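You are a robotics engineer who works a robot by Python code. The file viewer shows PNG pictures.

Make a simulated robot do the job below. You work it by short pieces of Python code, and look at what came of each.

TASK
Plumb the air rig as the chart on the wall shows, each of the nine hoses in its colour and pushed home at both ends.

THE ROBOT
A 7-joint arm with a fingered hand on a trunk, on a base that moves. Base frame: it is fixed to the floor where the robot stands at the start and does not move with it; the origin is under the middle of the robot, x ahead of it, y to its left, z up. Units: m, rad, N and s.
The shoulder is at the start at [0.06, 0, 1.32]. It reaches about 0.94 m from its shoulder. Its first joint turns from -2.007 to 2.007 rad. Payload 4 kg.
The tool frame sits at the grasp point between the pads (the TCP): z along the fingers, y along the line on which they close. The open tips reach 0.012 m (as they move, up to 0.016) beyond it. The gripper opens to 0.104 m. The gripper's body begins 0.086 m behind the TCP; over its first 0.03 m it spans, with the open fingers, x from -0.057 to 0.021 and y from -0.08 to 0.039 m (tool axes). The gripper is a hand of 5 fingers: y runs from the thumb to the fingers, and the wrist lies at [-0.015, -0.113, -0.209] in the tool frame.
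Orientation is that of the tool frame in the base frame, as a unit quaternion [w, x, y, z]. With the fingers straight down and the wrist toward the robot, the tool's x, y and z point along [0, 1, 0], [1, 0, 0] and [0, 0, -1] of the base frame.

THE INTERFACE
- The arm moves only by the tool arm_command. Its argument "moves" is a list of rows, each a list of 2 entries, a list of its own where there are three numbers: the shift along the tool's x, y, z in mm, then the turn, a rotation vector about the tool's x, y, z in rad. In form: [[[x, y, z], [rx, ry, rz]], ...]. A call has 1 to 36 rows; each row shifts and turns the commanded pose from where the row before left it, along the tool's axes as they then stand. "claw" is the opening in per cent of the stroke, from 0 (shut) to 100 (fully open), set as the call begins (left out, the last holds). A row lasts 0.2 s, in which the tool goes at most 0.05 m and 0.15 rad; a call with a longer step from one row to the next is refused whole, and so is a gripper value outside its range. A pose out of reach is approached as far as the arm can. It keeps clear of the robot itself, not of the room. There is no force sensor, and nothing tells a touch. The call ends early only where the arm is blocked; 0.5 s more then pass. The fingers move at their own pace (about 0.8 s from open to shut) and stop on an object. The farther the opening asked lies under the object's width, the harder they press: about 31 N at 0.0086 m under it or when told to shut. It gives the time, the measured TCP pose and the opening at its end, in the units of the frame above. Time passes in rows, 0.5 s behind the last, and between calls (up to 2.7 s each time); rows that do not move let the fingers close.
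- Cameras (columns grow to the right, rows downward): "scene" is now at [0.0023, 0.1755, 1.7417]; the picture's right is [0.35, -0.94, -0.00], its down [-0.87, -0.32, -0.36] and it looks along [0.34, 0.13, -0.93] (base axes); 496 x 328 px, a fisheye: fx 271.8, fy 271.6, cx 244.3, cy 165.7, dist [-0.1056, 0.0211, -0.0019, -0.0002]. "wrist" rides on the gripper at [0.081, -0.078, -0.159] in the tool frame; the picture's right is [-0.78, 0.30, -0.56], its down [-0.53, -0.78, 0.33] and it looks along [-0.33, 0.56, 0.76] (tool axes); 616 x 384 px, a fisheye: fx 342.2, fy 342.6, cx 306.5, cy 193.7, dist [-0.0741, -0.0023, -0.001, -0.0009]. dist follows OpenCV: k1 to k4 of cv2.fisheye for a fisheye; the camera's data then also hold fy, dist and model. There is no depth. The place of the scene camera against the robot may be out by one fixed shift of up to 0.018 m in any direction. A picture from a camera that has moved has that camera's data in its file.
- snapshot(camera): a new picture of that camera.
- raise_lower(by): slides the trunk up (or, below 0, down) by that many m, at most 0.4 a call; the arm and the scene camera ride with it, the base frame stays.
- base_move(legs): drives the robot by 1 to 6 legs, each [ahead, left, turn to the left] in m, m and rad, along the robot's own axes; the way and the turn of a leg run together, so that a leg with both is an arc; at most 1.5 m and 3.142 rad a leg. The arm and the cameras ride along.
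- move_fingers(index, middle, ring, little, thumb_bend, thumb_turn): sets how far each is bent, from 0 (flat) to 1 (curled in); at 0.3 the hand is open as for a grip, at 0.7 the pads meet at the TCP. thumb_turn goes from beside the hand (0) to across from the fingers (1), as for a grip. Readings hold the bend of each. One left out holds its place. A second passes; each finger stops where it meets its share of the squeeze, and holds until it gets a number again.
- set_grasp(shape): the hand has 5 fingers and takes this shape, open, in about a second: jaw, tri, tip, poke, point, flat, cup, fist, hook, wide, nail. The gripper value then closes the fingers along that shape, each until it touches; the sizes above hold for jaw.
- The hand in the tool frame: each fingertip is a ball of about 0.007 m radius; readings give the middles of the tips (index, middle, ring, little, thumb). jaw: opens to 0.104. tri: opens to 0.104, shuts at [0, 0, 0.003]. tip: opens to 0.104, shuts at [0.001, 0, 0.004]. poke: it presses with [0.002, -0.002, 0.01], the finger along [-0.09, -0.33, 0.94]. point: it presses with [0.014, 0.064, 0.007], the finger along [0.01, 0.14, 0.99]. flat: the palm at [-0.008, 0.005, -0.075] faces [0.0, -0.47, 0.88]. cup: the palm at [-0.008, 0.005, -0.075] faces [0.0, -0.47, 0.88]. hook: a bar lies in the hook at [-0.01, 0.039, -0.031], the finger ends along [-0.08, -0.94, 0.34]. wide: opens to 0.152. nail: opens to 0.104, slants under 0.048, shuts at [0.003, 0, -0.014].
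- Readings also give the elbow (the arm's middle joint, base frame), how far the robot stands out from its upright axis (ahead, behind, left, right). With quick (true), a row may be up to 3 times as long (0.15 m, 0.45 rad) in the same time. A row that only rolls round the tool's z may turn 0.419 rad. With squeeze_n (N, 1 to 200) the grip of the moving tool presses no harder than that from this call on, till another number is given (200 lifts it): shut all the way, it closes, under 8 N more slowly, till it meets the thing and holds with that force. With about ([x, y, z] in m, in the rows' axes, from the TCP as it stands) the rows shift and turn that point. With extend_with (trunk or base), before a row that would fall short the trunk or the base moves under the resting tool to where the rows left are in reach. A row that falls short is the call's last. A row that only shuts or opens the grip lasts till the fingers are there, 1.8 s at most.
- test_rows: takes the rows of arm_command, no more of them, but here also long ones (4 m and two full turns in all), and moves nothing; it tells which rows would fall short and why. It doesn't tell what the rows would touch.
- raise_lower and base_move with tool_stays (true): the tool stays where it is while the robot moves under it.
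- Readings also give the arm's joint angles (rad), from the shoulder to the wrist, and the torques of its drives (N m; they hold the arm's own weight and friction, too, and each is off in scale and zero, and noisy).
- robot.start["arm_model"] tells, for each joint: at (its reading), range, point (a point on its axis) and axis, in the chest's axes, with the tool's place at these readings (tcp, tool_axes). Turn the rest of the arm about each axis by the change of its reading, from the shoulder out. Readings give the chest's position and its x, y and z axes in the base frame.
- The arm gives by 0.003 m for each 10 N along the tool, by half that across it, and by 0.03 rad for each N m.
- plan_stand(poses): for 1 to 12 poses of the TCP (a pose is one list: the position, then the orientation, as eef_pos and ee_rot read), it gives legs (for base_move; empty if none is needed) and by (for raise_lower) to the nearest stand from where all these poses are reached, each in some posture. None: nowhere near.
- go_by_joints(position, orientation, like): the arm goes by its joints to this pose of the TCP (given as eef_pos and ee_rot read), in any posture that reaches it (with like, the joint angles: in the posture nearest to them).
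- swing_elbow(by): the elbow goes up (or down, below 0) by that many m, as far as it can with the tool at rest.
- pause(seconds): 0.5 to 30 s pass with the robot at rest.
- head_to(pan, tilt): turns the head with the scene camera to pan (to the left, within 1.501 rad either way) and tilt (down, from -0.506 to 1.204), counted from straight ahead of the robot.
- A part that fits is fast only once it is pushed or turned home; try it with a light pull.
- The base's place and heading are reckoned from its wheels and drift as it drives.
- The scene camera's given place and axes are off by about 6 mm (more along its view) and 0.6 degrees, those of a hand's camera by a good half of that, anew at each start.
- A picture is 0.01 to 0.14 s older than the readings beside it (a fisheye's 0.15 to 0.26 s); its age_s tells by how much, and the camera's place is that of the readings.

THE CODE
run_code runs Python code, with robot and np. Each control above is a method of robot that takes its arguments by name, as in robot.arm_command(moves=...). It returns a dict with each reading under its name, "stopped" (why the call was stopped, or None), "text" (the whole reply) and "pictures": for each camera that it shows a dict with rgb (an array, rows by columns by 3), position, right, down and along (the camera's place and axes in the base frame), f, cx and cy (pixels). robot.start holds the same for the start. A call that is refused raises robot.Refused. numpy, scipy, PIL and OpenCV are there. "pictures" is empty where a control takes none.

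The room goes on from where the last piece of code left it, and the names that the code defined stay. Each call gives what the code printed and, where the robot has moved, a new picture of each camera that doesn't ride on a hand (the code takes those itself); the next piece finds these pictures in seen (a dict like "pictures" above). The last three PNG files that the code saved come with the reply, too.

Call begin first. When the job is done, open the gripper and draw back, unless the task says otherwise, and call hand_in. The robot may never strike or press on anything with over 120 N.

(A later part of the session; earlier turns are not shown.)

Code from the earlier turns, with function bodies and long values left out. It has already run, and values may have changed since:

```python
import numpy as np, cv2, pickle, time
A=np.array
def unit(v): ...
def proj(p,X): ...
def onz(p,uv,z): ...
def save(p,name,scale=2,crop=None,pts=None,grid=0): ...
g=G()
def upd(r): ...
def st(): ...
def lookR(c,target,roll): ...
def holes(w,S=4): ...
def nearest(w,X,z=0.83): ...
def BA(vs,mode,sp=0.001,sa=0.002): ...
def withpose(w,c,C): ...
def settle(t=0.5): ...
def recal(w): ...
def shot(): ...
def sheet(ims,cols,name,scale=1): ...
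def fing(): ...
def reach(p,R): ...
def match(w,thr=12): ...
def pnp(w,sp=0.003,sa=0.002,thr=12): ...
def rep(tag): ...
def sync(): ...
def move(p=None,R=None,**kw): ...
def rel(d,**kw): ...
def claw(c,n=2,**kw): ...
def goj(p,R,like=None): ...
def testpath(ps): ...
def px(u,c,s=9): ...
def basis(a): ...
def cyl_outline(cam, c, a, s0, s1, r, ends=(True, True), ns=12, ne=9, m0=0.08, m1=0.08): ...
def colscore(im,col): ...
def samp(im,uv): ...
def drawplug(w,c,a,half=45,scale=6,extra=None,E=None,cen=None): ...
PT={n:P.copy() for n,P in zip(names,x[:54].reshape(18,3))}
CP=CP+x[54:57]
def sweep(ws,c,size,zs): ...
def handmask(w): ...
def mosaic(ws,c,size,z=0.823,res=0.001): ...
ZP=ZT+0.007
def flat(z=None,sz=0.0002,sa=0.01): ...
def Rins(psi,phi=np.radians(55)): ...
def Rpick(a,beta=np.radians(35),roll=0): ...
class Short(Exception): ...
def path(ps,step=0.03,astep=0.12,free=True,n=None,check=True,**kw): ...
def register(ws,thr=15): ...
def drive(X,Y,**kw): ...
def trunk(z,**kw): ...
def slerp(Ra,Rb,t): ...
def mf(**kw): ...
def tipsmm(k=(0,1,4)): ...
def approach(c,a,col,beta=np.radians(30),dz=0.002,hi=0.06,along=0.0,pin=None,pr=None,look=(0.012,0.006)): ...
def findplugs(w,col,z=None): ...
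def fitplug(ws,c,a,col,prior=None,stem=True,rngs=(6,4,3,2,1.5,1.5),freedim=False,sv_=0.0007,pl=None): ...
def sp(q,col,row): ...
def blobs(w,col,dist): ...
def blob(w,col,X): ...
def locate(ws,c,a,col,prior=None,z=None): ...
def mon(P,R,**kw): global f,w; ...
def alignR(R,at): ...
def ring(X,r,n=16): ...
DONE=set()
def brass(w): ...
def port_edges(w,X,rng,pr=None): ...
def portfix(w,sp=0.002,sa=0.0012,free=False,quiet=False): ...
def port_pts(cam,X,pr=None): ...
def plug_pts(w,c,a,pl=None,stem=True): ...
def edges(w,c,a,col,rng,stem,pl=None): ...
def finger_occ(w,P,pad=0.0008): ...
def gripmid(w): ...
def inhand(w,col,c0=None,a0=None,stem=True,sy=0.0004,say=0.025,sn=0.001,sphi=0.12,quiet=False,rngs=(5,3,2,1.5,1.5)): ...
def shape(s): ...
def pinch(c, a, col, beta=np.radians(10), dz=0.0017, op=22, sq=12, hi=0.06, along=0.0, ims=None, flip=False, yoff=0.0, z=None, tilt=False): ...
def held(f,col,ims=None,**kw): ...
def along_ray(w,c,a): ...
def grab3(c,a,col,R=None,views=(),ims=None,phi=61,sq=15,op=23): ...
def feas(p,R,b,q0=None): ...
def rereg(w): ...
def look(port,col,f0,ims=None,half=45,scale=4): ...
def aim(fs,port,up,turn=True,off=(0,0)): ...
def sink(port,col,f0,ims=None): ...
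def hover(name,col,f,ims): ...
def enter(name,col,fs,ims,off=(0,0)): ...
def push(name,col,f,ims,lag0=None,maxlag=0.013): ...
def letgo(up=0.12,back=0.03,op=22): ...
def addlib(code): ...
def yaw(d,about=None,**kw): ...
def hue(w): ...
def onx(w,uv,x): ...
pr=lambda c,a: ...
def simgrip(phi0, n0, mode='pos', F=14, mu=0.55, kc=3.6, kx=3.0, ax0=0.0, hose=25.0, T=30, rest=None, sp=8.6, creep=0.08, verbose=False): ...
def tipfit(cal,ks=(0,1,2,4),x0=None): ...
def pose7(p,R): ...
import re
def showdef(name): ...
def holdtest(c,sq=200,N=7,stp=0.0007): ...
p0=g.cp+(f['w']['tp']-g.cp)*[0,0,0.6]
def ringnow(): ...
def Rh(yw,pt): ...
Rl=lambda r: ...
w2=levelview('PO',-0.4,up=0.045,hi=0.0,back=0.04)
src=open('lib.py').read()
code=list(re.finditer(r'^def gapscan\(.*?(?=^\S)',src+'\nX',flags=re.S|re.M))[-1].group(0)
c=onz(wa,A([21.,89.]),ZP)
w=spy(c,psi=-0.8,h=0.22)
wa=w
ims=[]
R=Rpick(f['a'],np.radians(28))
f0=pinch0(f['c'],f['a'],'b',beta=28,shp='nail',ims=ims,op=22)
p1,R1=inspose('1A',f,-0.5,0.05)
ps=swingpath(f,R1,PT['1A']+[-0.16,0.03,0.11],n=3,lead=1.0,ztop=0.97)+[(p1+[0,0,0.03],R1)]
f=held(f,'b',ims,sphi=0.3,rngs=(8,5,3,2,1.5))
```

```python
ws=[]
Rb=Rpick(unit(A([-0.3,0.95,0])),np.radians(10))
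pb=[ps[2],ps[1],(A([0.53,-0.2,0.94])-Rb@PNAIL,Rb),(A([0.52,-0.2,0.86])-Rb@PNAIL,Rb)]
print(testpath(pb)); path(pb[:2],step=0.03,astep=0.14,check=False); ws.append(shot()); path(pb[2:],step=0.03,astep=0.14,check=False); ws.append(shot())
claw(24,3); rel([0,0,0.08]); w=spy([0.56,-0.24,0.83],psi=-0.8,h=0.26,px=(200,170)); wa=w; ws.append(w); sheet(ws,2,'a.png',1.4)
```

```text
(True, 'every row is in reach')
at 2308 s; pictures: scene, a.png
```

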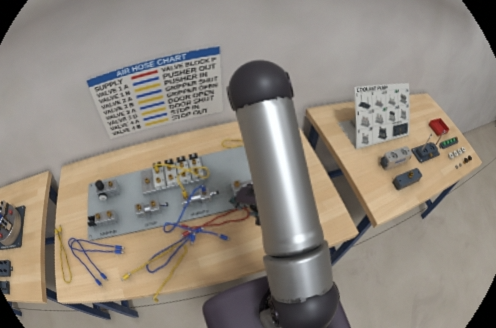

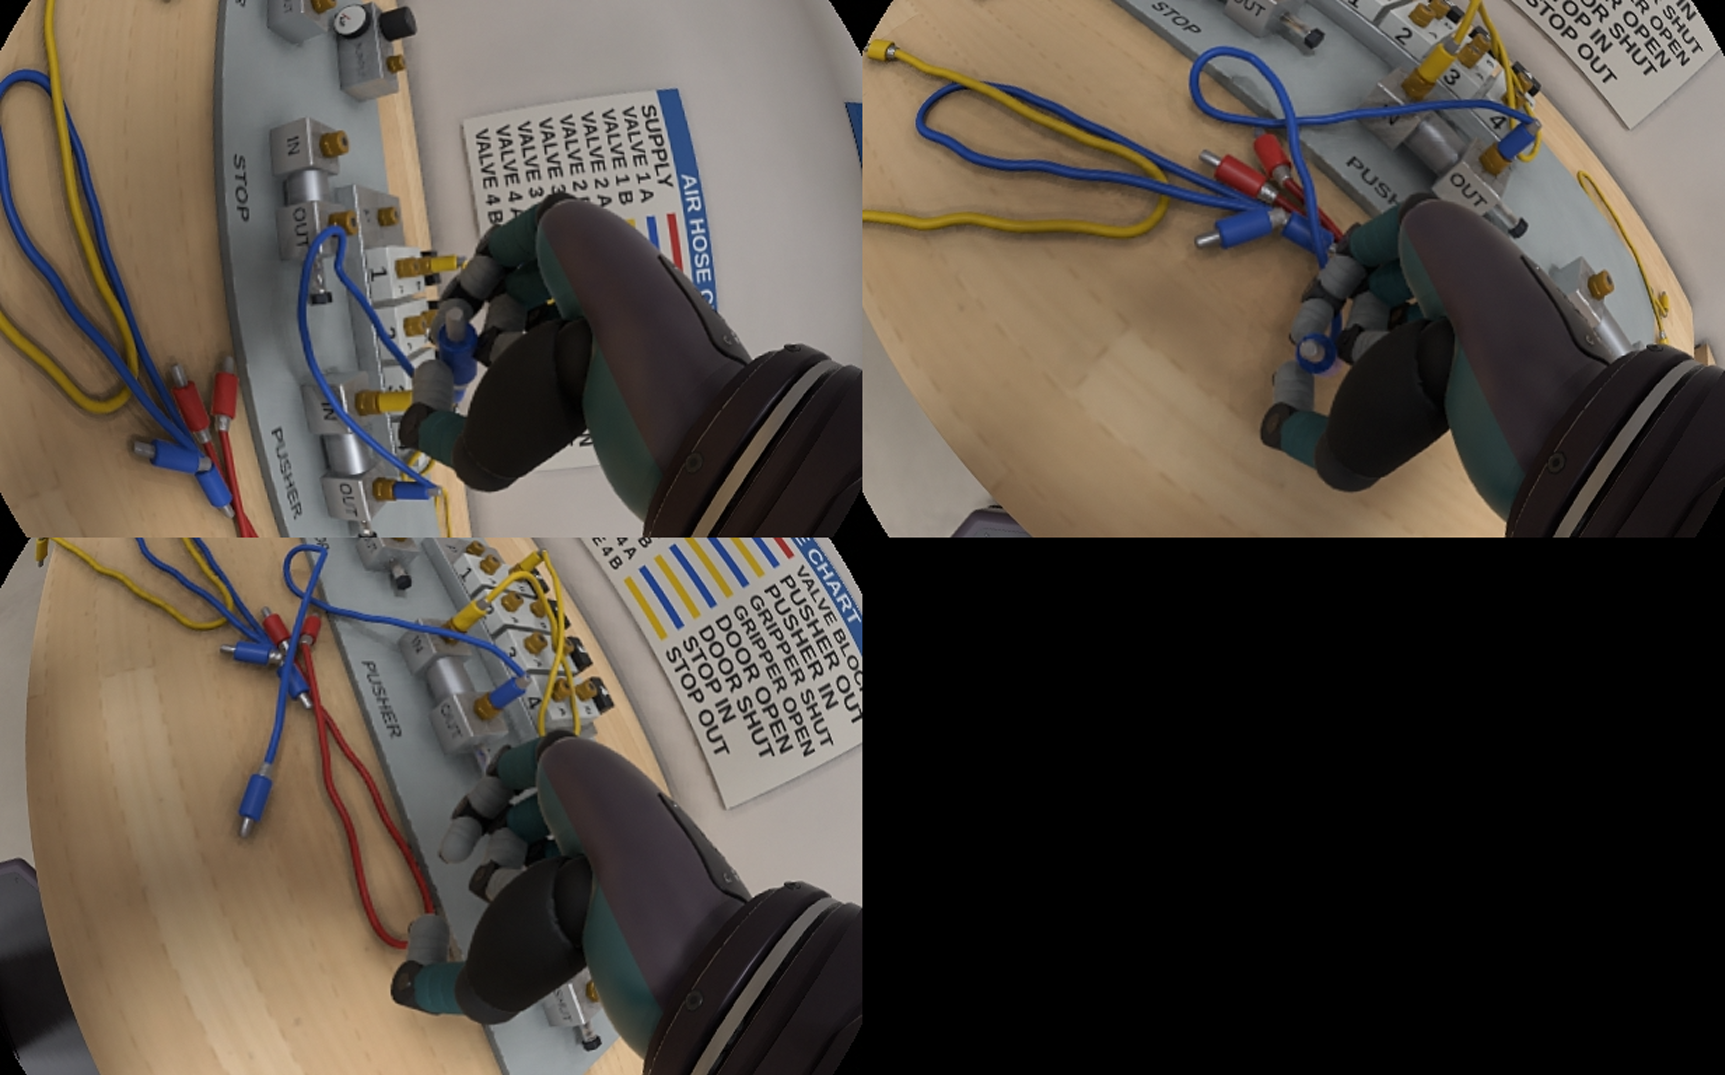

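```python
c=onz(wa,A([255,797-538.])/1.4,ZP); f=findplug(wa,c,[-0.55,-0.83],'b'); 
vs=views2(f['c'],psis=(0.0,0.9),phi=10,h=0.06); ff=fit2(vs,f['c'],f['a'],'b',name=None); H=hosetrace(vs,ff['c'],ff['a'],'b',n=5); print(H.round(3))
hp=H[0]+unit(H[2]-H[0])*0.016; d=unit((H[0]-H[2])*[1,1,0]); hp[2]=max(hp[2],ZP+0.0005)
R=Rpick(d,np.radians(5)); goodpose(hp+[0,0,0.08],R)
p=hp-R@PNAIL; shape('nail'); claw(16,3); mf(middle=1,ring=1,little=1); move(p+[0,0,0.006],R,step=0.015); ws=[shot()]
rel([0,0,-0.006],step=0.003,free=False,check=False); ws.append(shot()); claw(1.6,3,squeeze_n=200); print(tipsmm()); ws.append(shot())
rel([0,0,0.06],step=0.015,check=False); ws.append(shot())
sheet([w['rgb'][120:360,150:450] for w in ws],4,'a.png',1.5)
```

```text
found [ 0.5407 -0.2503  0.8273] [-0.57 -0.82  0.  ] 47 0.28
[0.6, 0.6] plug [ 0.5397 -0.251   0.83  ] [-0.52  -0.793 -0.316] droop 18 heading -123 93 101 0.27
[[ 0.552 -0.233  0.837]
 [ 0.557 -0.222  0.839]
 [ 0.563 -0.212  0.843]
 [ 0.561 -0.202  0.848]
 [ 0.56  -0.191  0.854]
 [ 0.559 -0.181  0.86 ]]
posture [ 0.44  1.39  0.92  1.51 -0.64  1.23 -2.03]
[[4.3, 4.0, -14.0], [-8.3, -4.3, -51.2], [3.1, -8.7, -15.0]]
at 2327 s; pictures: scene, a.png
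```

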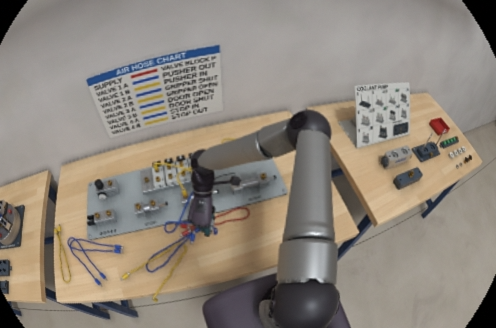

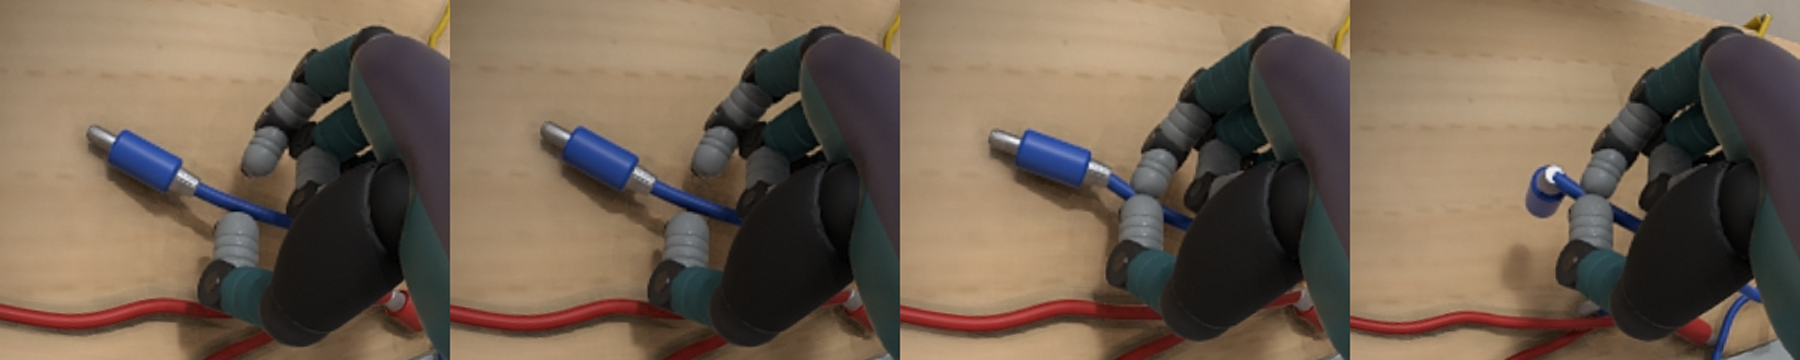

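```python
addlib('''
def hang(col,top=None,ims=None,fix=False,sa=0.025,rngs=(9,6,4,3,2,1.5),q=False,quiet=False):
    # fit the plumb plug; top = the joint (ferrule's end) in the tool frame
    w=shotq() if q else shot()
    if fix: w=portfix(w,sp=0.0012,quiet=True)
    T=w['tp']+w['tR']@top; c=T-[0,0,0.021]; r=unit(c-w['position'])
    f=fitplug([w],c,[0,0,-1.],col,lambda cc,a:np.r_[a[:2]/sa,((cc-a*0.021-T)@r)/0.004],rngs=rngs,stem=True)
    f['w']=w; f['top']=w['tR'].T@(f['c']-f['a']*0.021-w['tp']); f['tip']=f['c']+f['a']*0.0253; f['ray']=unit(f['tip']-w['position']); f['dep']=np.linalg.norm(f['top']-CP)
    if not quiet: print('%.0f top'%g.last['t'],(f['top']*1000).round(1),'dep %.1f'%(f['dep']*1000),'a',f['a'][:2].round(2),'fit',f['n'],f['nall'],'%.2f'%f['rms'],'tip',f['tip'].round(4))
    if ims is not None: ims.append(drawplug(w,f['c'],f['a'],40,4.5))
    return f
''')
ims=[]; top=PNAIL+A([0.02,0.003,0.002]); rel([0,0,0.02])
f=hang('b',top,ims); f=hang('b',f['top'],ims)
psi0=np.arctan2(-g.cR[0,1],g.cR[1,1]); print(psi0); pin=g.cp+g.cR@PNAIL
for ph in (15,30,45):
    ringto([(pin,Rins(psi0,np.radians(ph)))]); settle(1); f=hang('b',f['top'],ims); print(tipsmm((0,4)))
sheet(ims,5,'a.png'); save(f['w'],'b.png',1.5)
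```

```text
2331 top [17.5  1.6 -6.6] dep 189.9 a [ 0.02 -0.04] fit 43 52 0.42 tip [ 0.5469 -0.2332  0.8693]
2332 top [ 19.5  -0.1 -10.9] dep 184.9 a [-0.01 -0.01] fit 33 45 0.43 tip [ 0.5464 -0.2342  0.8736]
1.0809812042893001
2336 top [17.6  1.3 -7.2] dep 189.2 a [ 0.   -0.06] fit 57 57 0.18 tip [ 0.5497 -0.2325  0.8658]
[[4.1, 4.0, -12.8], [3.1, -8.7, -15.0]]
2340 top [17.1  1.6 -5.8] dep 190.7 a [ 0.01 -0.03] fit 52 52 0.12 tip [ 0.5516 -0.2268  0.8608]
[[4.1, 4.0, -12.8], [3.1, -8.7, -15.0]]
2344 top [17.2  1.3 -6. ] dep 190.3 a [ 0.   -0.01] fit 46 49 0.23 tip [ 0.553  -0.2207  0.8567]
[[4.1, 4.0, -12.8], [3.1, -8.7, -15.0]]
at 2344 s; pictures: scene, a.png, b.png
```

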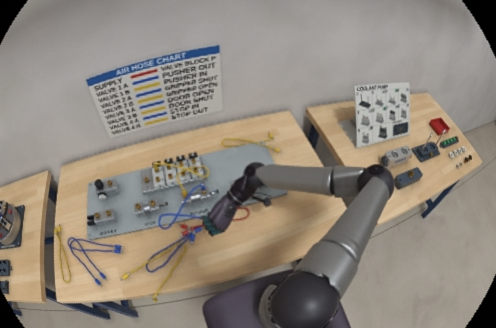

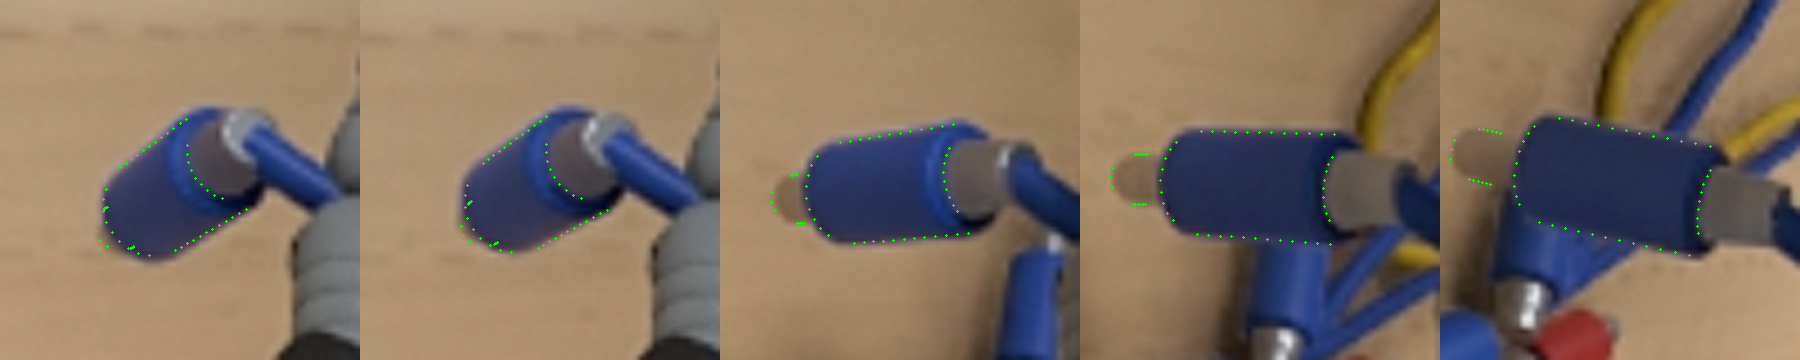

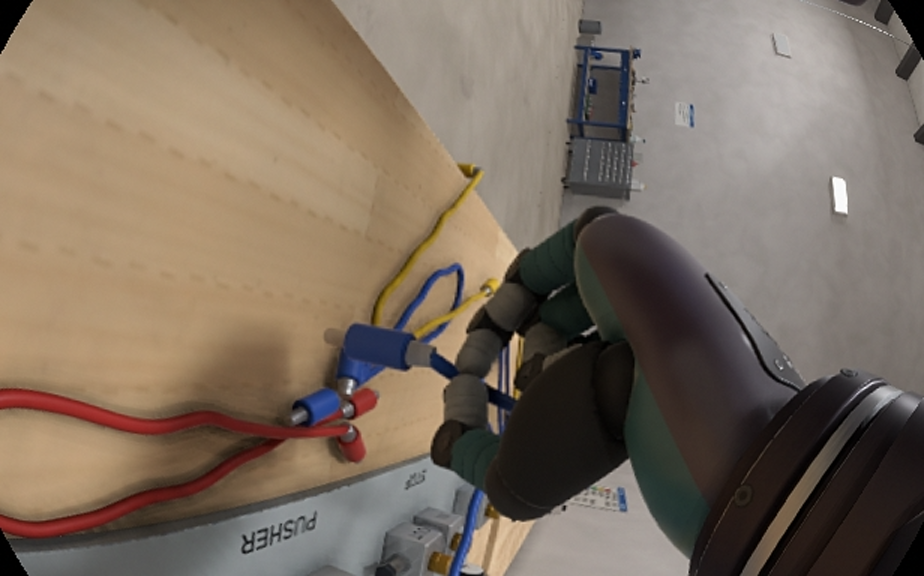

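```python
addlib('''
def hangpose(name,f,R,up): return PT[name]+[0,0,up+0.0463]-R@f['top'],R
''')
ims=[]; R=Rins(1.15,np.radians(45)); p1,_=hangpose('1A',f,R,0.02)
ps=[(g.cp+[0,0,0.13],R),(A([0.70,-0.13,1.07]),R),(p1+[0,0,0.06],R),(p1,R)]
print(testpath(ps)); path(ps[:2],step=0.03,check=False); f=hang('b',f['top'],ims); print(g.last['joint torques'])
path(ps[2:],step=0.02,check=False); settle(1); f=hang('b',f['top'],ims,fix=True); print((f['tip']-PT['1A'])*1000,f['w']['nfix'],g.last['joint torques'])
sheet(ims,5,'a.png'); save(f['w'],'b.png',1.5)
```

```text
(False, 'would fall short: row 4 (row 4: joint 4 at its end (1 is at the shoulder); short by 0.01 m and 0.0 rad; the last pose is in reach with the trunk moved by -0.05 m; with extend_with the robot looks for a place from which the rows are in reach)')
2348 top [16.6  1.7 -4.6] dep 191.9 a [0.09 0.03] fit 54 55 0.21 tip [ 0.6992 -0.1433  1.0127]
[0.32, -19.63, 8.06, -0.68, 1.02, 0.02, 0.04]
2354 top [17.6 -0.5 -6.7] dep 188.9 a [ 0.02 -0.  ] fit 57 57 0.16 tip [ 0.8157 -0.063   0.9125]
[ 0.3619 -1.4376 22.1722] 65 [0.2, -25.28, 1.25, -1.56, 0.97, 0.38, 0.02]
at 2354 s; pictures: scene, a.png, b.png
```

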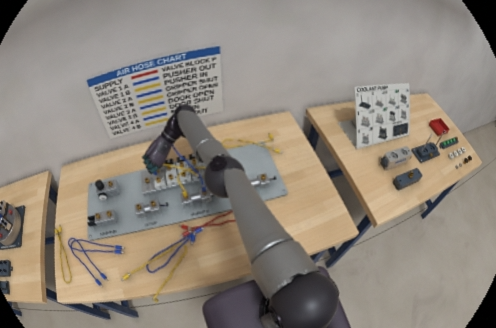

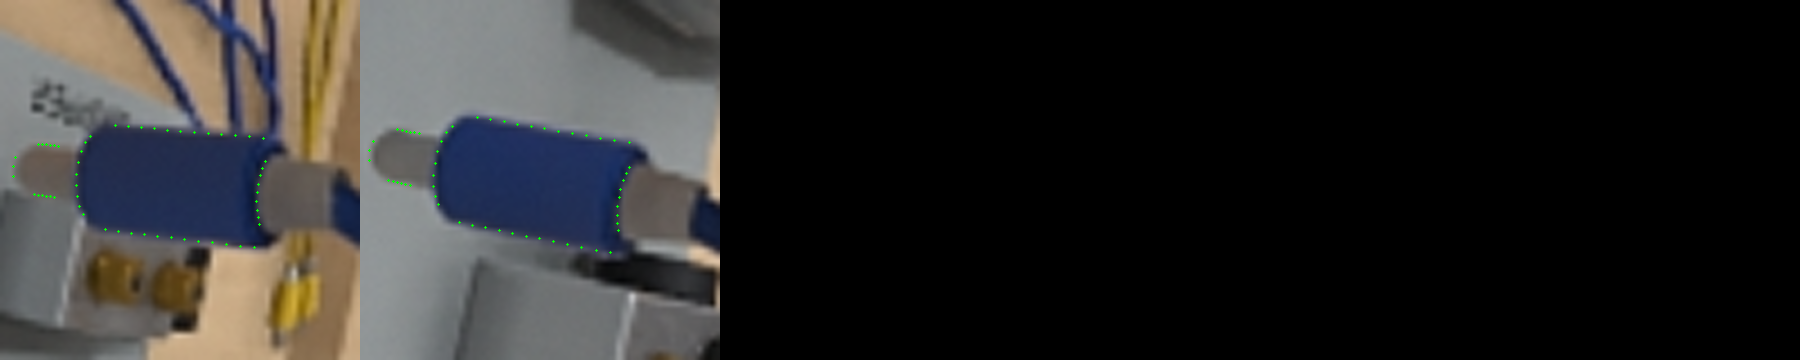

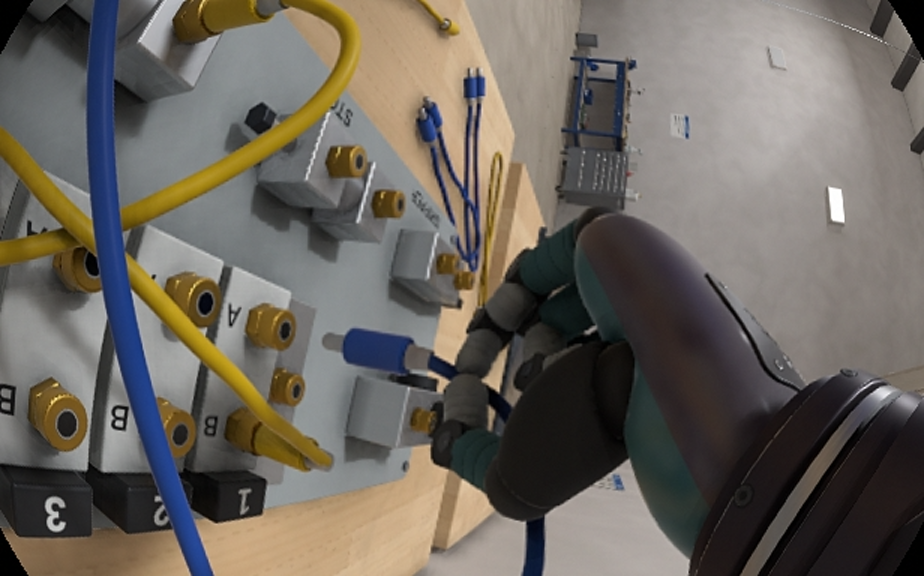

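```python
addlib('''
def hang(col,top=None,ims=None,fix=False,sa=0.025,rngs=(9,6,4,3,2,1.5),q=False,quiet=False,port=None,a0=(0,0,-1.),sd=0.004,stem=True):
    w=shotq() if q else shot()
    if fix: w=portfix(w,sp=0.0012,quiet=True)
    T=w['tp']+w['tR']@top; a0=A(a0); c=T+a0*0.021; r=unit(c-w['position'])
    f=fitplug([w],c,a0,col,lambda cc,a:np.r_[a[:2]/sa,((cc-a*0.021-T)@r)/sd],rngs=rngs,stem=stem)
    f['w']=w; f['top']=w['tR'].T@(f['c']-f['a']*0.021-w['tp']); f['tip']=f['c']+f['a']*0.0253; f['ray']=unit(f['tip']-w['position']); f['dep']=np.linalg.norm(f['top']-CP); f['tq']=A(g.last['joint torques']); g.f=f
    if not quiet: print('%.0f top'%g.last['t'],(f['top']*1000).round(1),'dep %.1f'%(f['dep']*1000),'a',f['a'][:2].round(2),'fit',f['n'],'%.2f'%f['rms'],'tip',f['tip'].round(4) if port is None else ((f['tip']-port)*1000).round(1))
    if ims is not None: ims.append(drawplug(w,f['c'],f['a'],40,4.5) if port is None else drawplug(w,f['c'],f['a'],40,4.5,extra=ring(port,0.004,10),cen=port+[0,0,0.016]))
    if f['n']<18: save(w,'b.png',1.5); raise Short('hanging plug fit lost %s'%tipsmm())
    return f

def hangalign(name,col,f,deps,b=0.0,up=0.003,ims=None):
    port=PT[name]
    for k in range(6):
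        deps.append(f['dep']); db=np.mean(deps[-5:])-f['dep']+b; e=f['tip']+f['ray']*db-port-f['a']*[1,1,0]*0.0463*0.5
        if k and np.linalg.norm(e[:2])<0.0007+0.0001*k and abs(e[2]-up)<0.0015: break
        p=g.cp-e*[0.9,0.9,1]+[0,0,up]; path(([(p+[0,0,0.002],None)] if e[2]<0.006 else [])+[(p,None)],free=False,step=0.008,check=False); f=hang(col,f['top'],fix=True,port=port,rngs=(5,3,2,1.5))
    if ims is not None: ims.append(drawplug(f['w'],f['c'],f['a'],40,4.5,extra=ring(port,0.004,10),cen=port+[0,0,0.016]))
    f['e']=e; return f
''')
ims=[]; deps=[190.3e-3]; port=PT['1A']
f=hangalign('1A','b',f,deps,ims=ims); f0=f; p0=g.cp-f['e']*[0.6,0.6,0]
for ex in (0.002,0.004,0.006):
    move(p0-[0,0,f0['e'][2]+ex],None,free=False,check=False,step=0.003); f=hang('b',f['top'],ims,fix=True,port=port,sa=0.12,sd=0.001,a0=f['a'],stem=False); print('  F',force(f0['tq']).round(1))
sheet(ims,5,'a.png')
```

```text
2357 top [17.8 -0.8 -7.3] dep 188.1 a [0.01 0.01] fit 56 0.17 tip [-0.2 -1.7 22.4]
Traceback (most recent call last):
  File "code234", line 23, in <module>
    f=hangalign('1A','b',f,deps,ims=ims); f0=f; p0=g.cp-f['e']*[0.6,0.6,0]
Short: stopped or off: None [-0.0018  0.      0.0317] t: 2357.7
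eef_pos: [0.7201, 0.4, 0.9595]
ee_rot: [-0.253, 0.699, -0.604, -0.287]
opening: 0.0
shape:
at 2358 s; pictures: scene
```

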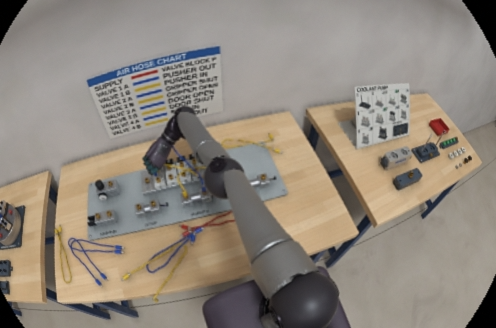

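```python
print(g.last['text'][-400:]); st(); showdef('trunk'); showdef('chest')
upd(robot.raise_lower(by=-0.1,tool_stays=True)); sync(); st()
f=hang('b',f['top'],fix=True,port=port); save(f['w'],'b.png',1.5)
```

```text
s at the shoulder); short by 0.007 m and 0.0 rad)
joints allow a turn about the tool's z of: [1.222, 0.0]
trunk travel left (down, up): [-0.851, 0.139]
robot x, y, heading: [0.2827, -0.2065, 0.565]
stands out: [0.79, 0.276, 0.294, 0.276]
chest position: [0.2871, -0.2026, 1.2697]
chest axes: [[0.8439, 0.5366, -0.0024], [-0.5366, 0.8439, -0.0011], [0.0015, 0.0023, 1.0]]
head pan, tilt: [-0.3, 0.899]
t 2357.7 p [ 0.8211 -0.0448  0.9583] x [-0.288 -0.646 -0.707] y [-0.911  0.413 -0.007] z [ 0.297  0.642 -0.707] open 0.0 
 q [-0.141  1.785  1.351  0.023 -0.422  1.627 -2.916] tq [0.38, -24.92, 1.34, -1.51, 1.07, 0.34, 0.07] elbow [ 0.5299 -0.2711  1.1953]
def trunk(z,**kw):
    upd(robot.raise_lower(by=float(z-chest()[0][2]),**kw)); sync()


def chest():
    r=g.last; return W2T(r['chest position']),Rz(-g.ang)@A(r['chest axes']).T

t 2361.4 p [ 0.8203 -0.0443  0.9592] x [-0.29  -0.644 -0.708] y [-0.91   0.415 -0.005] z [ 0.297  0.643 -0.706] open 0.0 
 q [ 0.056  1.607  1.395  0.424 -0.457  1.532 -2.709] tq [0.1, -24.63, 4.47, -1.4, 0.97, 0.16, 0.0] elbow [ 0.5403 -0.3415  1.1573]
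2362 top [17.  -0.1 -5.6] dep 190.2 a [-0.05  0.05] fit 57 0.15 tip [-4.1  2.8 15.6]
at 2363 s; pictures: scene, b.png
```

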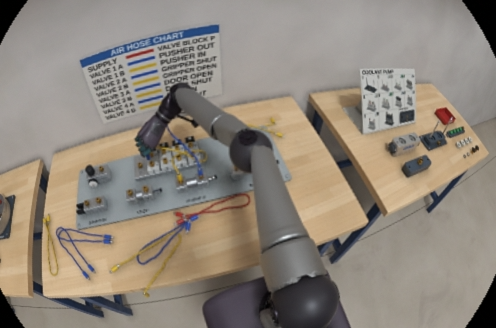

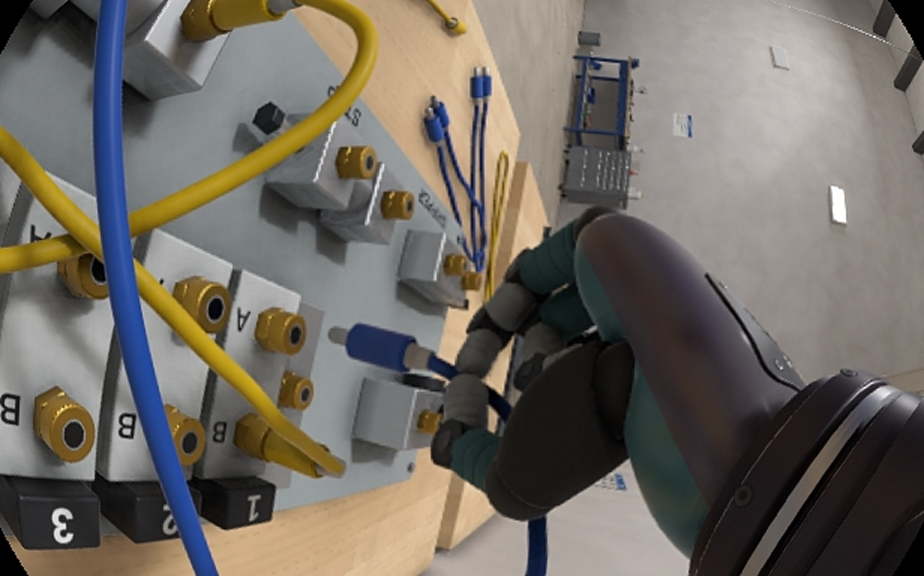

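```python
addlib('''
def hangalign(name,col,f,deps,b=0.0,up=0.003,ims=None):
    port=PT[name]
    for k in range(7):
        deps.append(f['dep']); db=np.mean(deps[-5:])-f['dep']+b; e=f['tip']+f['ray']*db-port-f['a']*[1,1,0]*0.0463*0.8
        if k and np.linalg.norm(e[:2])<0.0007+0.0001*k and abs(e[2]-up)<0.0015:
            if np.linalg.norm(f['a'][:2])<0.03: break
            settle(1.2)
        else:
            p=g.cp-e*[0.9,0.9,1]+[0,0,up]; path(([(p+[0,0,0.002],None)] if e[2]<0.006 else [])+[(p,None)],free=False,step=0.004,check=False); settle(0.8)
        f=hang(col,f['top'],fix=True,port=port,rngs=(6,4,3,2,1.5))
    if ims is not None: ims.append(drawplug(f['w'],f['c'],f['a'],40,4.5,extra=ring(port,0.004,10),cen=port+[0,0,0.016]))
    f['e']=e; return f
''')
ims=[]; deps=[190.3e-3,189e-3]
f=hangalign('1A','b',f,deps,ims=ims); f0=f; p0=g.cp-f['e']*[0.6,0.6,0]
for ex in (0.002,0.004,0.006):
    move(p0-[0,0,f0['e'][2]+ex],None,free=False,check=False,step=0.002); f=hang('b',f['top'],ims,fix=True,port=port,sa=0.12,sd=0.001,a0=f['a'],stem=False); print('  F',force(f0['tq']).round(1))
sheet(ims,5,'a.png')
```

```text
2369 top [17.9 -1.3 -7.9] dep 187.4 a [-0.    0.01] fit 57 0.13 tip [-0.6 -2.9  5. ]
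2371 top [18.  -1.4 -8.2] dep 187.1 a [0.   0.01] fit 57 0.15 tip [-0.3 -1.4  3.6]
2373 top [17.6 -1.  -9.8] dep 186.1 a [0.01 0.03] fit 42 0.13 tip [ 0.5 -1.5  1.5]
  F [-0.2  0.7 -3.1]
2374 top [ 17.2  -0.6 -11. ] dep 185.4 a [0.02 0.05] fit 42 0.13 tip [ 0.3 -0.8  1.2]
  F [-0.   0.6 -4.4]
2375 top [ 17.3  -0.5 -12.3] dep 184.3 a [0.02 0.07] fit 42 0.13 tip [ 0.5 -1.2  1.3]
  F [ 0.1  0.9 -5.3]
at 2375 s; pictures: scene, a.png
```

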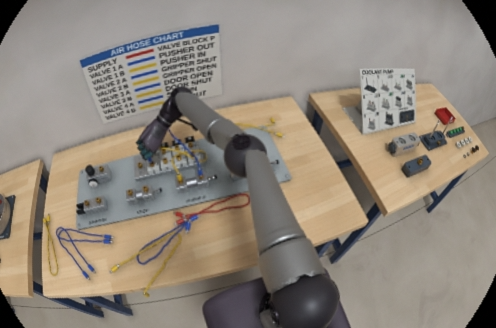

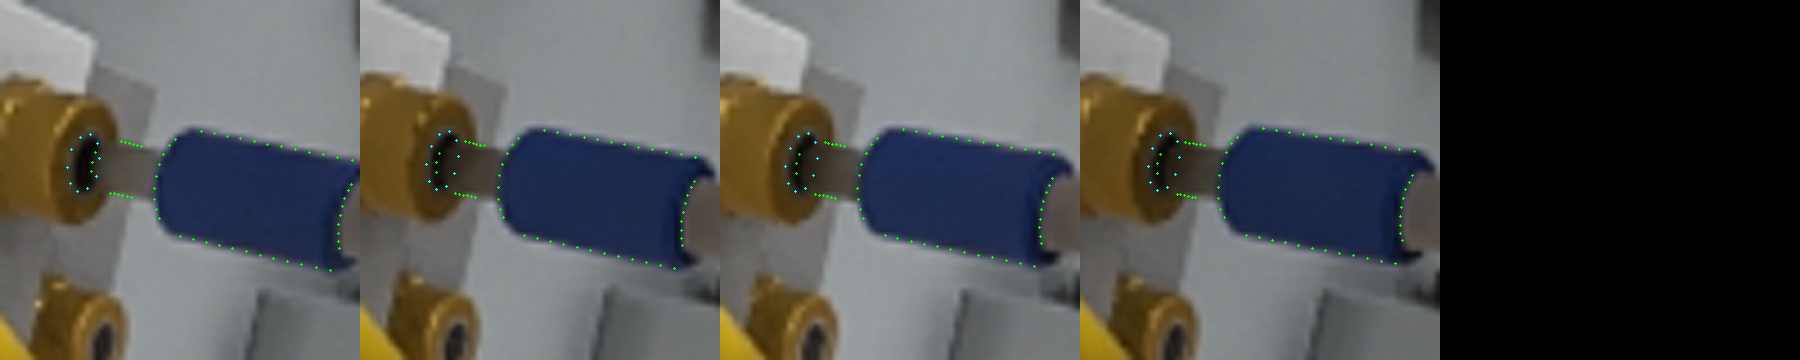

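```python
addlib('''
def enter4(name,col,f,ims,deps=None,b=0.0015,tries=5):
    port=PT[name]; deps=[] if deps is None else deps
    for tr in range(tries):
        f=hangalign(name,col,f,deps,b=b,ims=ims); f0=f; p0=g.cp-f['e']*[0.6,0.6,0]; db=np.mean(deps[-5:])-f['dep']+b; miss=False; dp,dw=give([0,0,-1]); print('  try',tr,'b %.1f db %.1f'%(b*1000,db*1000),(f['e']*1000).round(1))
        for ex in (0.002,0.0045,0.007,0.0095,0.012):
            move(p0-[0,0,f0['e'][2]+ex],None,free=False,check=False,step=0.002); f=hang(col,f['top'],None,fix=True,port=port,sa=0.12,sd=0.0015,a0=f['a'],stem=False,quiet=True,rngs=(5,3,2,1.5))
            F=force(f0['tq']); t=f['tip']; r=f['ray']; s=((port-t)[:2]@r[:2])/(r[:2]@r[:2]); up=(t+r*s-port)[2]; print('   ex %.1f up(on axis) %.1f'%(ex*1000,up*1000),'tip',((t-port)*1000).round(1),'a',f['a'][:2].round(2),'F',F.round(1))
            if ex>0.006 and up<-0.005: break
            if ex>0.004 and up>-0.0025 and (F[2]<-2.5 or ex>0.006): miss=True; break
        ims.append(drawplug(f['w'],f['c'],f['a'],40,4.5,extra=ring(port,0.004,10),cen=port+[0,0,0.016]))
        if not miss and up<-0.0035: print('IN',name); f['b']=b; return f
        off=(up+0.0008)/-r[2]; print('miss; tip beyond the hole by %.1f'%(off*1000)); b+=float(np.clip(off,-0.003,0.003)) if abs(off)>0.001 else (0.0015 if off>0 else -0.0015)
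        move(p0+[0,0,0.002],None,free=False,check=False,step=0.003); settle(1); f=hang(col,f0['top'],fix=True,port=port)
    sheet(ims[-10:],5,'a.png'); raise Short('no entry')
''')
move(p0+[0,0,0.002],None,free=False,check=False,step=0.003); settle(1); f=hang('b',f0['top'],fix=True,port=port)
ims=[]; f=enter4('1A','b',f,ims,deps=[],b=0.0035)
sheet(ims,5,'a.png')
```

```text
2378 top [18.  -1.2 -8.3] dep 187.1 a [0. 0.] fit 57 0.15 tip [ 1.6 -1.7  5.7]
2381 top [17.9 -1.1 -8.1] dep 187.3 a [-0.    0.01] fit 57 0.12 tip [-1.6 -2.2  5. ]
2383 top [18.2 -1.5 -8.9] dep 186.4 a [-0.    0.02] fit 57 0.15 tip [ 0.3 -3.4  4.9]
  try 0 b 3.5 db 4.1 [ 0.1 -0.7  2.7]
   ex 2.0 up(on axis) 0.5 tip [-1.  -2.4  1.9] a [-0.01  0.06] F [-0.1 -0.  -1.7]
   ex 4.5 up(on axis) 0.8 tip [-1.1 -2.   2. ] a [-0.    0.07] F [ 0.   0.4 -3.7]
miss; tip beyond the hole by 3.2
2389 top [17.9 -1.2 -8.1] dep 187.4 a [-0.03  0.03] fit 56 0.18 tip [-0.2 -1.4  6.4]
2392 top [18.1 -1.4 -8.7] dep 186.7 a [-0.    0.02] fit 57 0.13 tip [-0.1 -5.   6.3]
  try 1 b 6.5 db 6.8 [-0.3  0.   2.7]
   ex 2.0 up(on axis) -1.4 tip [ 1.2 -5.1  1.7] a [0.03 0.02] F [ 0.  -0.3 -0.7]
   ex 4.5 up(on axis) -1.5 tip [ 1.2 -5.2  1.8] a [0.03 0.01] F [ 0.3 -0.3 -2.4]
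   ex 7.0 up(on axis) -3.2 tip [ 0.2 -3.8 -0.9] a [0.01 0.09] F [ 0.2  0.7 -2.9]
   ex 9.5 up(on axis) -3.8 tip [ 0.2 -4.  -1.4] a [0.   0.09] F [ 0.   0.5 -3.7]
   ex 12.0 up(on axis) -5.8 tip [ 0.2 -3.8 -3.5] a [0.   0.08] F [ 0.   0.3 -4.2]
IN 1A
at 2399 s; pictures: scene, a.png
```

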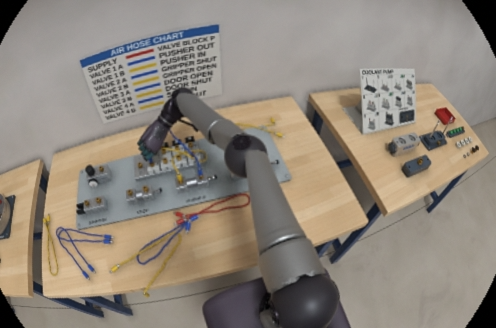

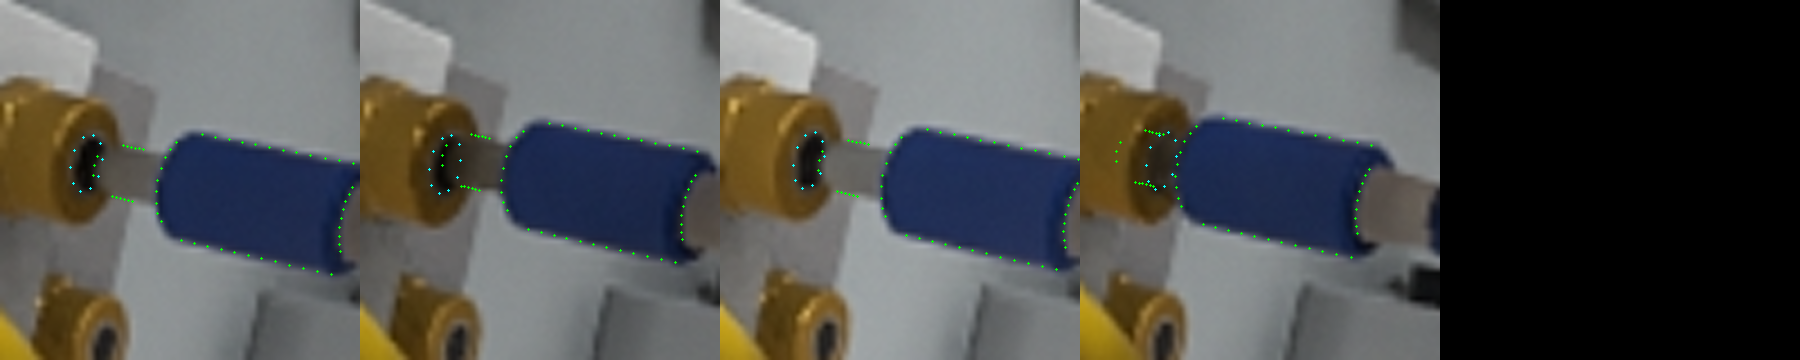

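```python
ims=[]; tq0=f0['tq']; f=seat(port,'b',f,ims); g0=f['gap']; p=g.cp.copy(); Rc=g.cR.copy(); dp1,dw1=give([0,0,-1])
for k in range(7):
    p=p+f['a']*[1,1,0]*0.04*0.7+(dp1*3-[0,0,0.0008] if k else 0)
    y=unit(Rc[:,1]*[1,1,0]); h=np.cross(y,[0,0,1.])
    path([(p,None)]+[(p+0.0012*(h*i+y*j),None) for i,j in ((1,0),(0,1),(-1,0),(0,-1),(0,0))],free=False,check=False,step=0.004); f=seat(port,'b',f,ims); F=force(tq0); print('   F',F.round(1),tipsmm((0,4)))
    if f['gap']<0.002 or F[2]<-16 or np.linalg.norm(f['a'][:2])>0.16: break
sheet(ims,4,'a.png'); save(f['w'],'b.png',1.5)
```

```text
2399 gap 7.1 scan 6.8 dz -0.6 a [0.   0.04] fit 42 69 grip-c [ 4.   0.7 34.5] tq -22.4
2402 gap 7.0 scan 6.8 dz -1.0 a [0.02 0.03] fit 42 66 grip-c [ 3.7  1.2 34.1] tq -22.08
   F [ 0.1  0.1 -4.7] [[4.2, 5.4, -13.6], [3.7, -8.9, -15.0]]
2403 gap 6.2 scan 6.0 dz -0.6 a [0.04 0.05] fit 42 71 grip-c [ 3.9  0.7 33.4] tq -21.21
   F [ 0.1  0.1 -6.1] [[4.2, 5.4, -13.6], [3.7, -8.9, -15.0]]
2405 gap 6.1 scan 5.8 dz -0.8 a [0.03 0.05] fit 42 65 grip-c [ 5.4  1.7 32.1] tq -20.45
   F [ 0.3  0.5 -7.5] [[4.0, 4.9, -14.4], [3.7, -8.9, -15.0]]
2407 gap 5.9 scan 5.8 dz -1.2 a [0.05 0.03] fit 42 69 grip-c [ 5.5  2.7 30.8] tq -19.37
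   F [ 0.3  0.2 -9.1] [[4.0, 4.9, -14.4], [3.7, -8.9, -15.0]]
2409 gap 5.3 scan 5.2 dz -1.4 a [0.05 0.03] fit 42 64 grip-c [ 6.4  2.9 29.4] tq -18.55
   F [  0.3   0.1 -10.3] [[4.0, 4.9, -14.4], [3.7, -8.9, -15.0]]
2411 gap 1.4 scan 1.8 dz 0.2 a [0.03 0.02] fit 42 52 grip-c [ 6.9  4.1 29.5] tq -20.14
   F [ 0.1 -0.8 -8.1] [[4.0, 4.9, -14.4], [3.7, -8.9, -15.0]]
at 2411 s; pictures: scene, a.png, b.png
```

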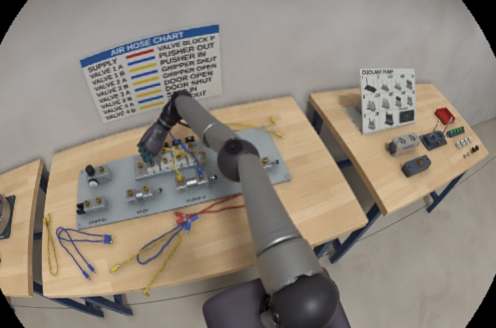

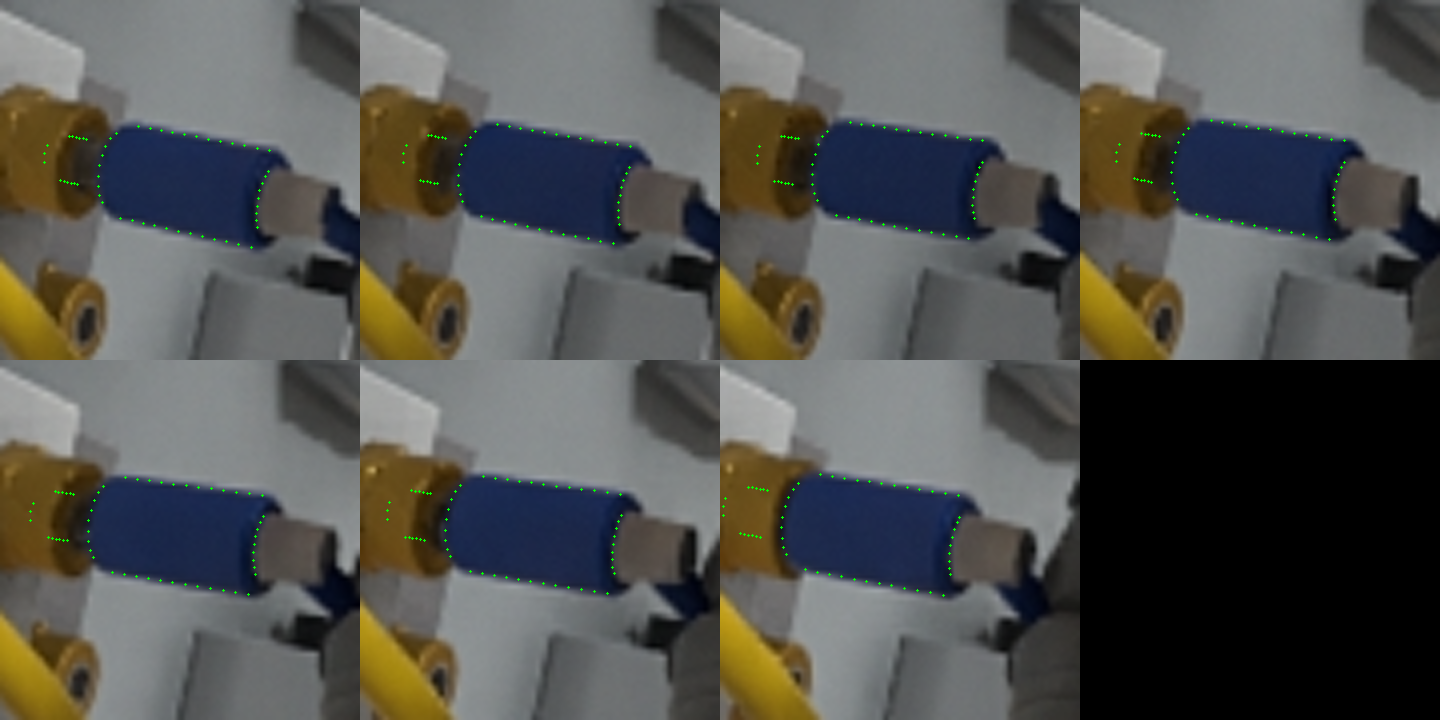

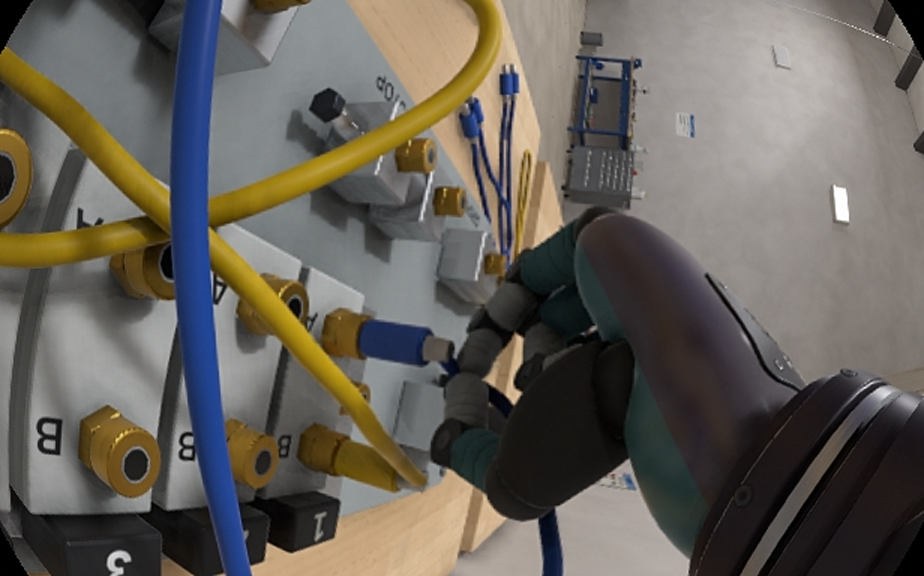

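```python
ims=[]
move(p+dp1*4-[0,0,0.001],None,free=False,check=False,step=0.003); f=seat(port,'b',f,ims); print(force(tq0).round(1))
move(p+[0,0,0.006],None,free=False,check=False,step=0.004); claw(30,3); f=seat(port,'b',f,ims)
move(g.cp-g.cR[:,2]*0.05+[0,0,0.02],None,step=0.012); f=seat(port,'b',f,ims); DONE.add('1A'); print(g.last['joint torques'])
rel([-0.02,-0.02,0.08]); trunk(1.22)
goodpose([0.72,-0.2,1.12],Rins(-0.6,0.1)); w=spy([0.80,-0.13,0.87],psi=-0.6,h=0.3,px=(200,170)); wa=w; save(w,'b.png',2); sheet(ims,4,'a.png')
```

```text
2413 gap 1.6 scan 2.0 dz 0.0 a [0.04 0.02] fit 41 52 grip-c [ 5.9  4.1 28.2] tq -17.5
[ -1.6  -0.9 -11.2]
2417 gap 1.3 scan 1.8 dz 0.2 a [ 0.   -0.06] fit 42 58 grip-c [ 3.7  6.1 33.3] tq -25.05
2419 gap 1.5 scan 2.6 dz -1.0 a [-0.04 -0.05] fit 42 71 grip-c [-11.7 -25.   90.1] tq -24.03
[0.34, -24.03, 5.35, -1.28, 1.09, 0.1, 0.03]
posture [ 0.54  0.66  0.85  1.66 -0.08  0.5  -0.88]
at 2427 s; pictures: scene, b.png, a.png
```

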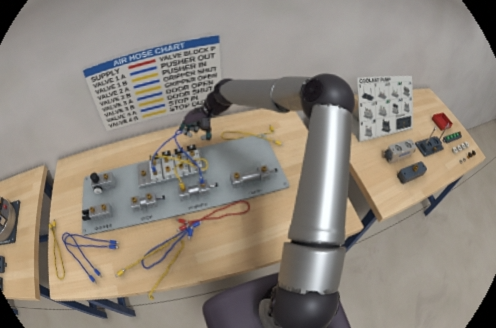

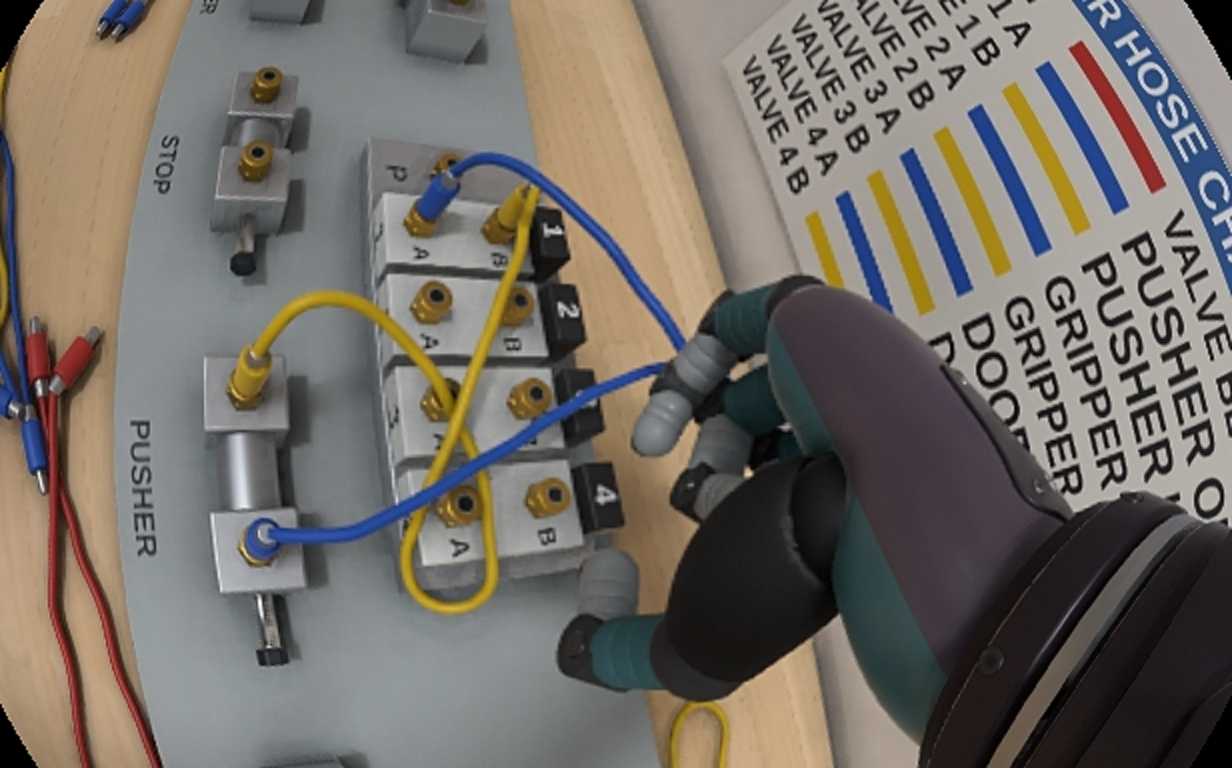

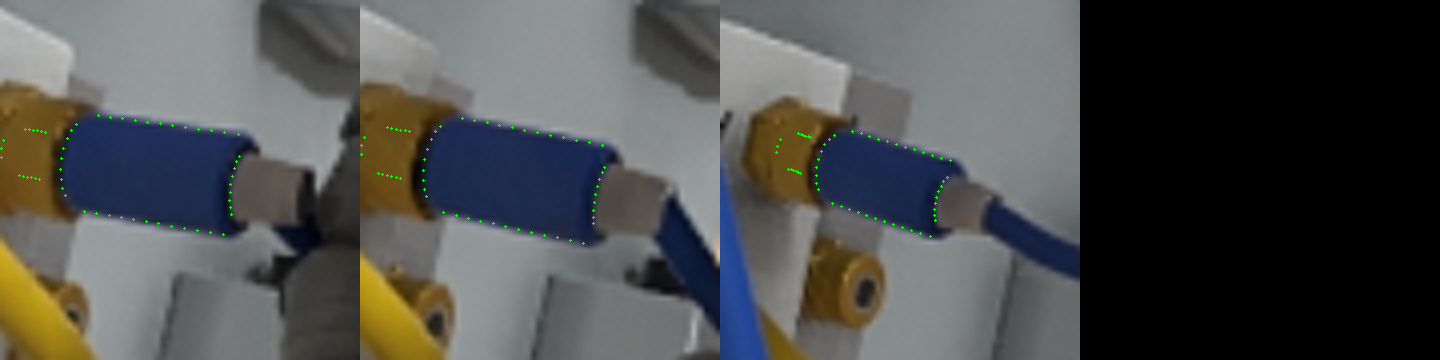

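```python
fly([0.55,-0.25,1.12],Rins(-0.9,0.1)); drive(0.16,-0.06); upd(robot.head_to(pan=0.0,tilt=0.95))
goodpose([0.62,-0.15,1.10],Rins(-1.0,0.1))
w=regall(0.76,0.06,1.19,-0.9)
w=spy([0.57,-0.1,0.83],psi=-1.0,h=0.27,px=(220,170)); wa=w; save(w,'a.png',1.5); topview(w,[0.56,-0.1],(0.4,0.26),0.0004,name='b.png')
```

```text
move err [-1.1161 -2.5188 -4.7835] [-0.004   0.0033  0.0008]
chest [ 0.1652 -0.0565  1.2185]
posture [ 0.64  0.25  0.18  2.11  0.96  0.56 -1.84]
register [4, 3] [-1.8 -5.5  1.1 -0.4] cost 0.9
portfix 27 28 [ 0.1 -0.6 -0.  -0.  -0.  -0.1] sd [0.3 0.3 2. ]
at 2444 s; pictures: scene, a.png, b.png
```

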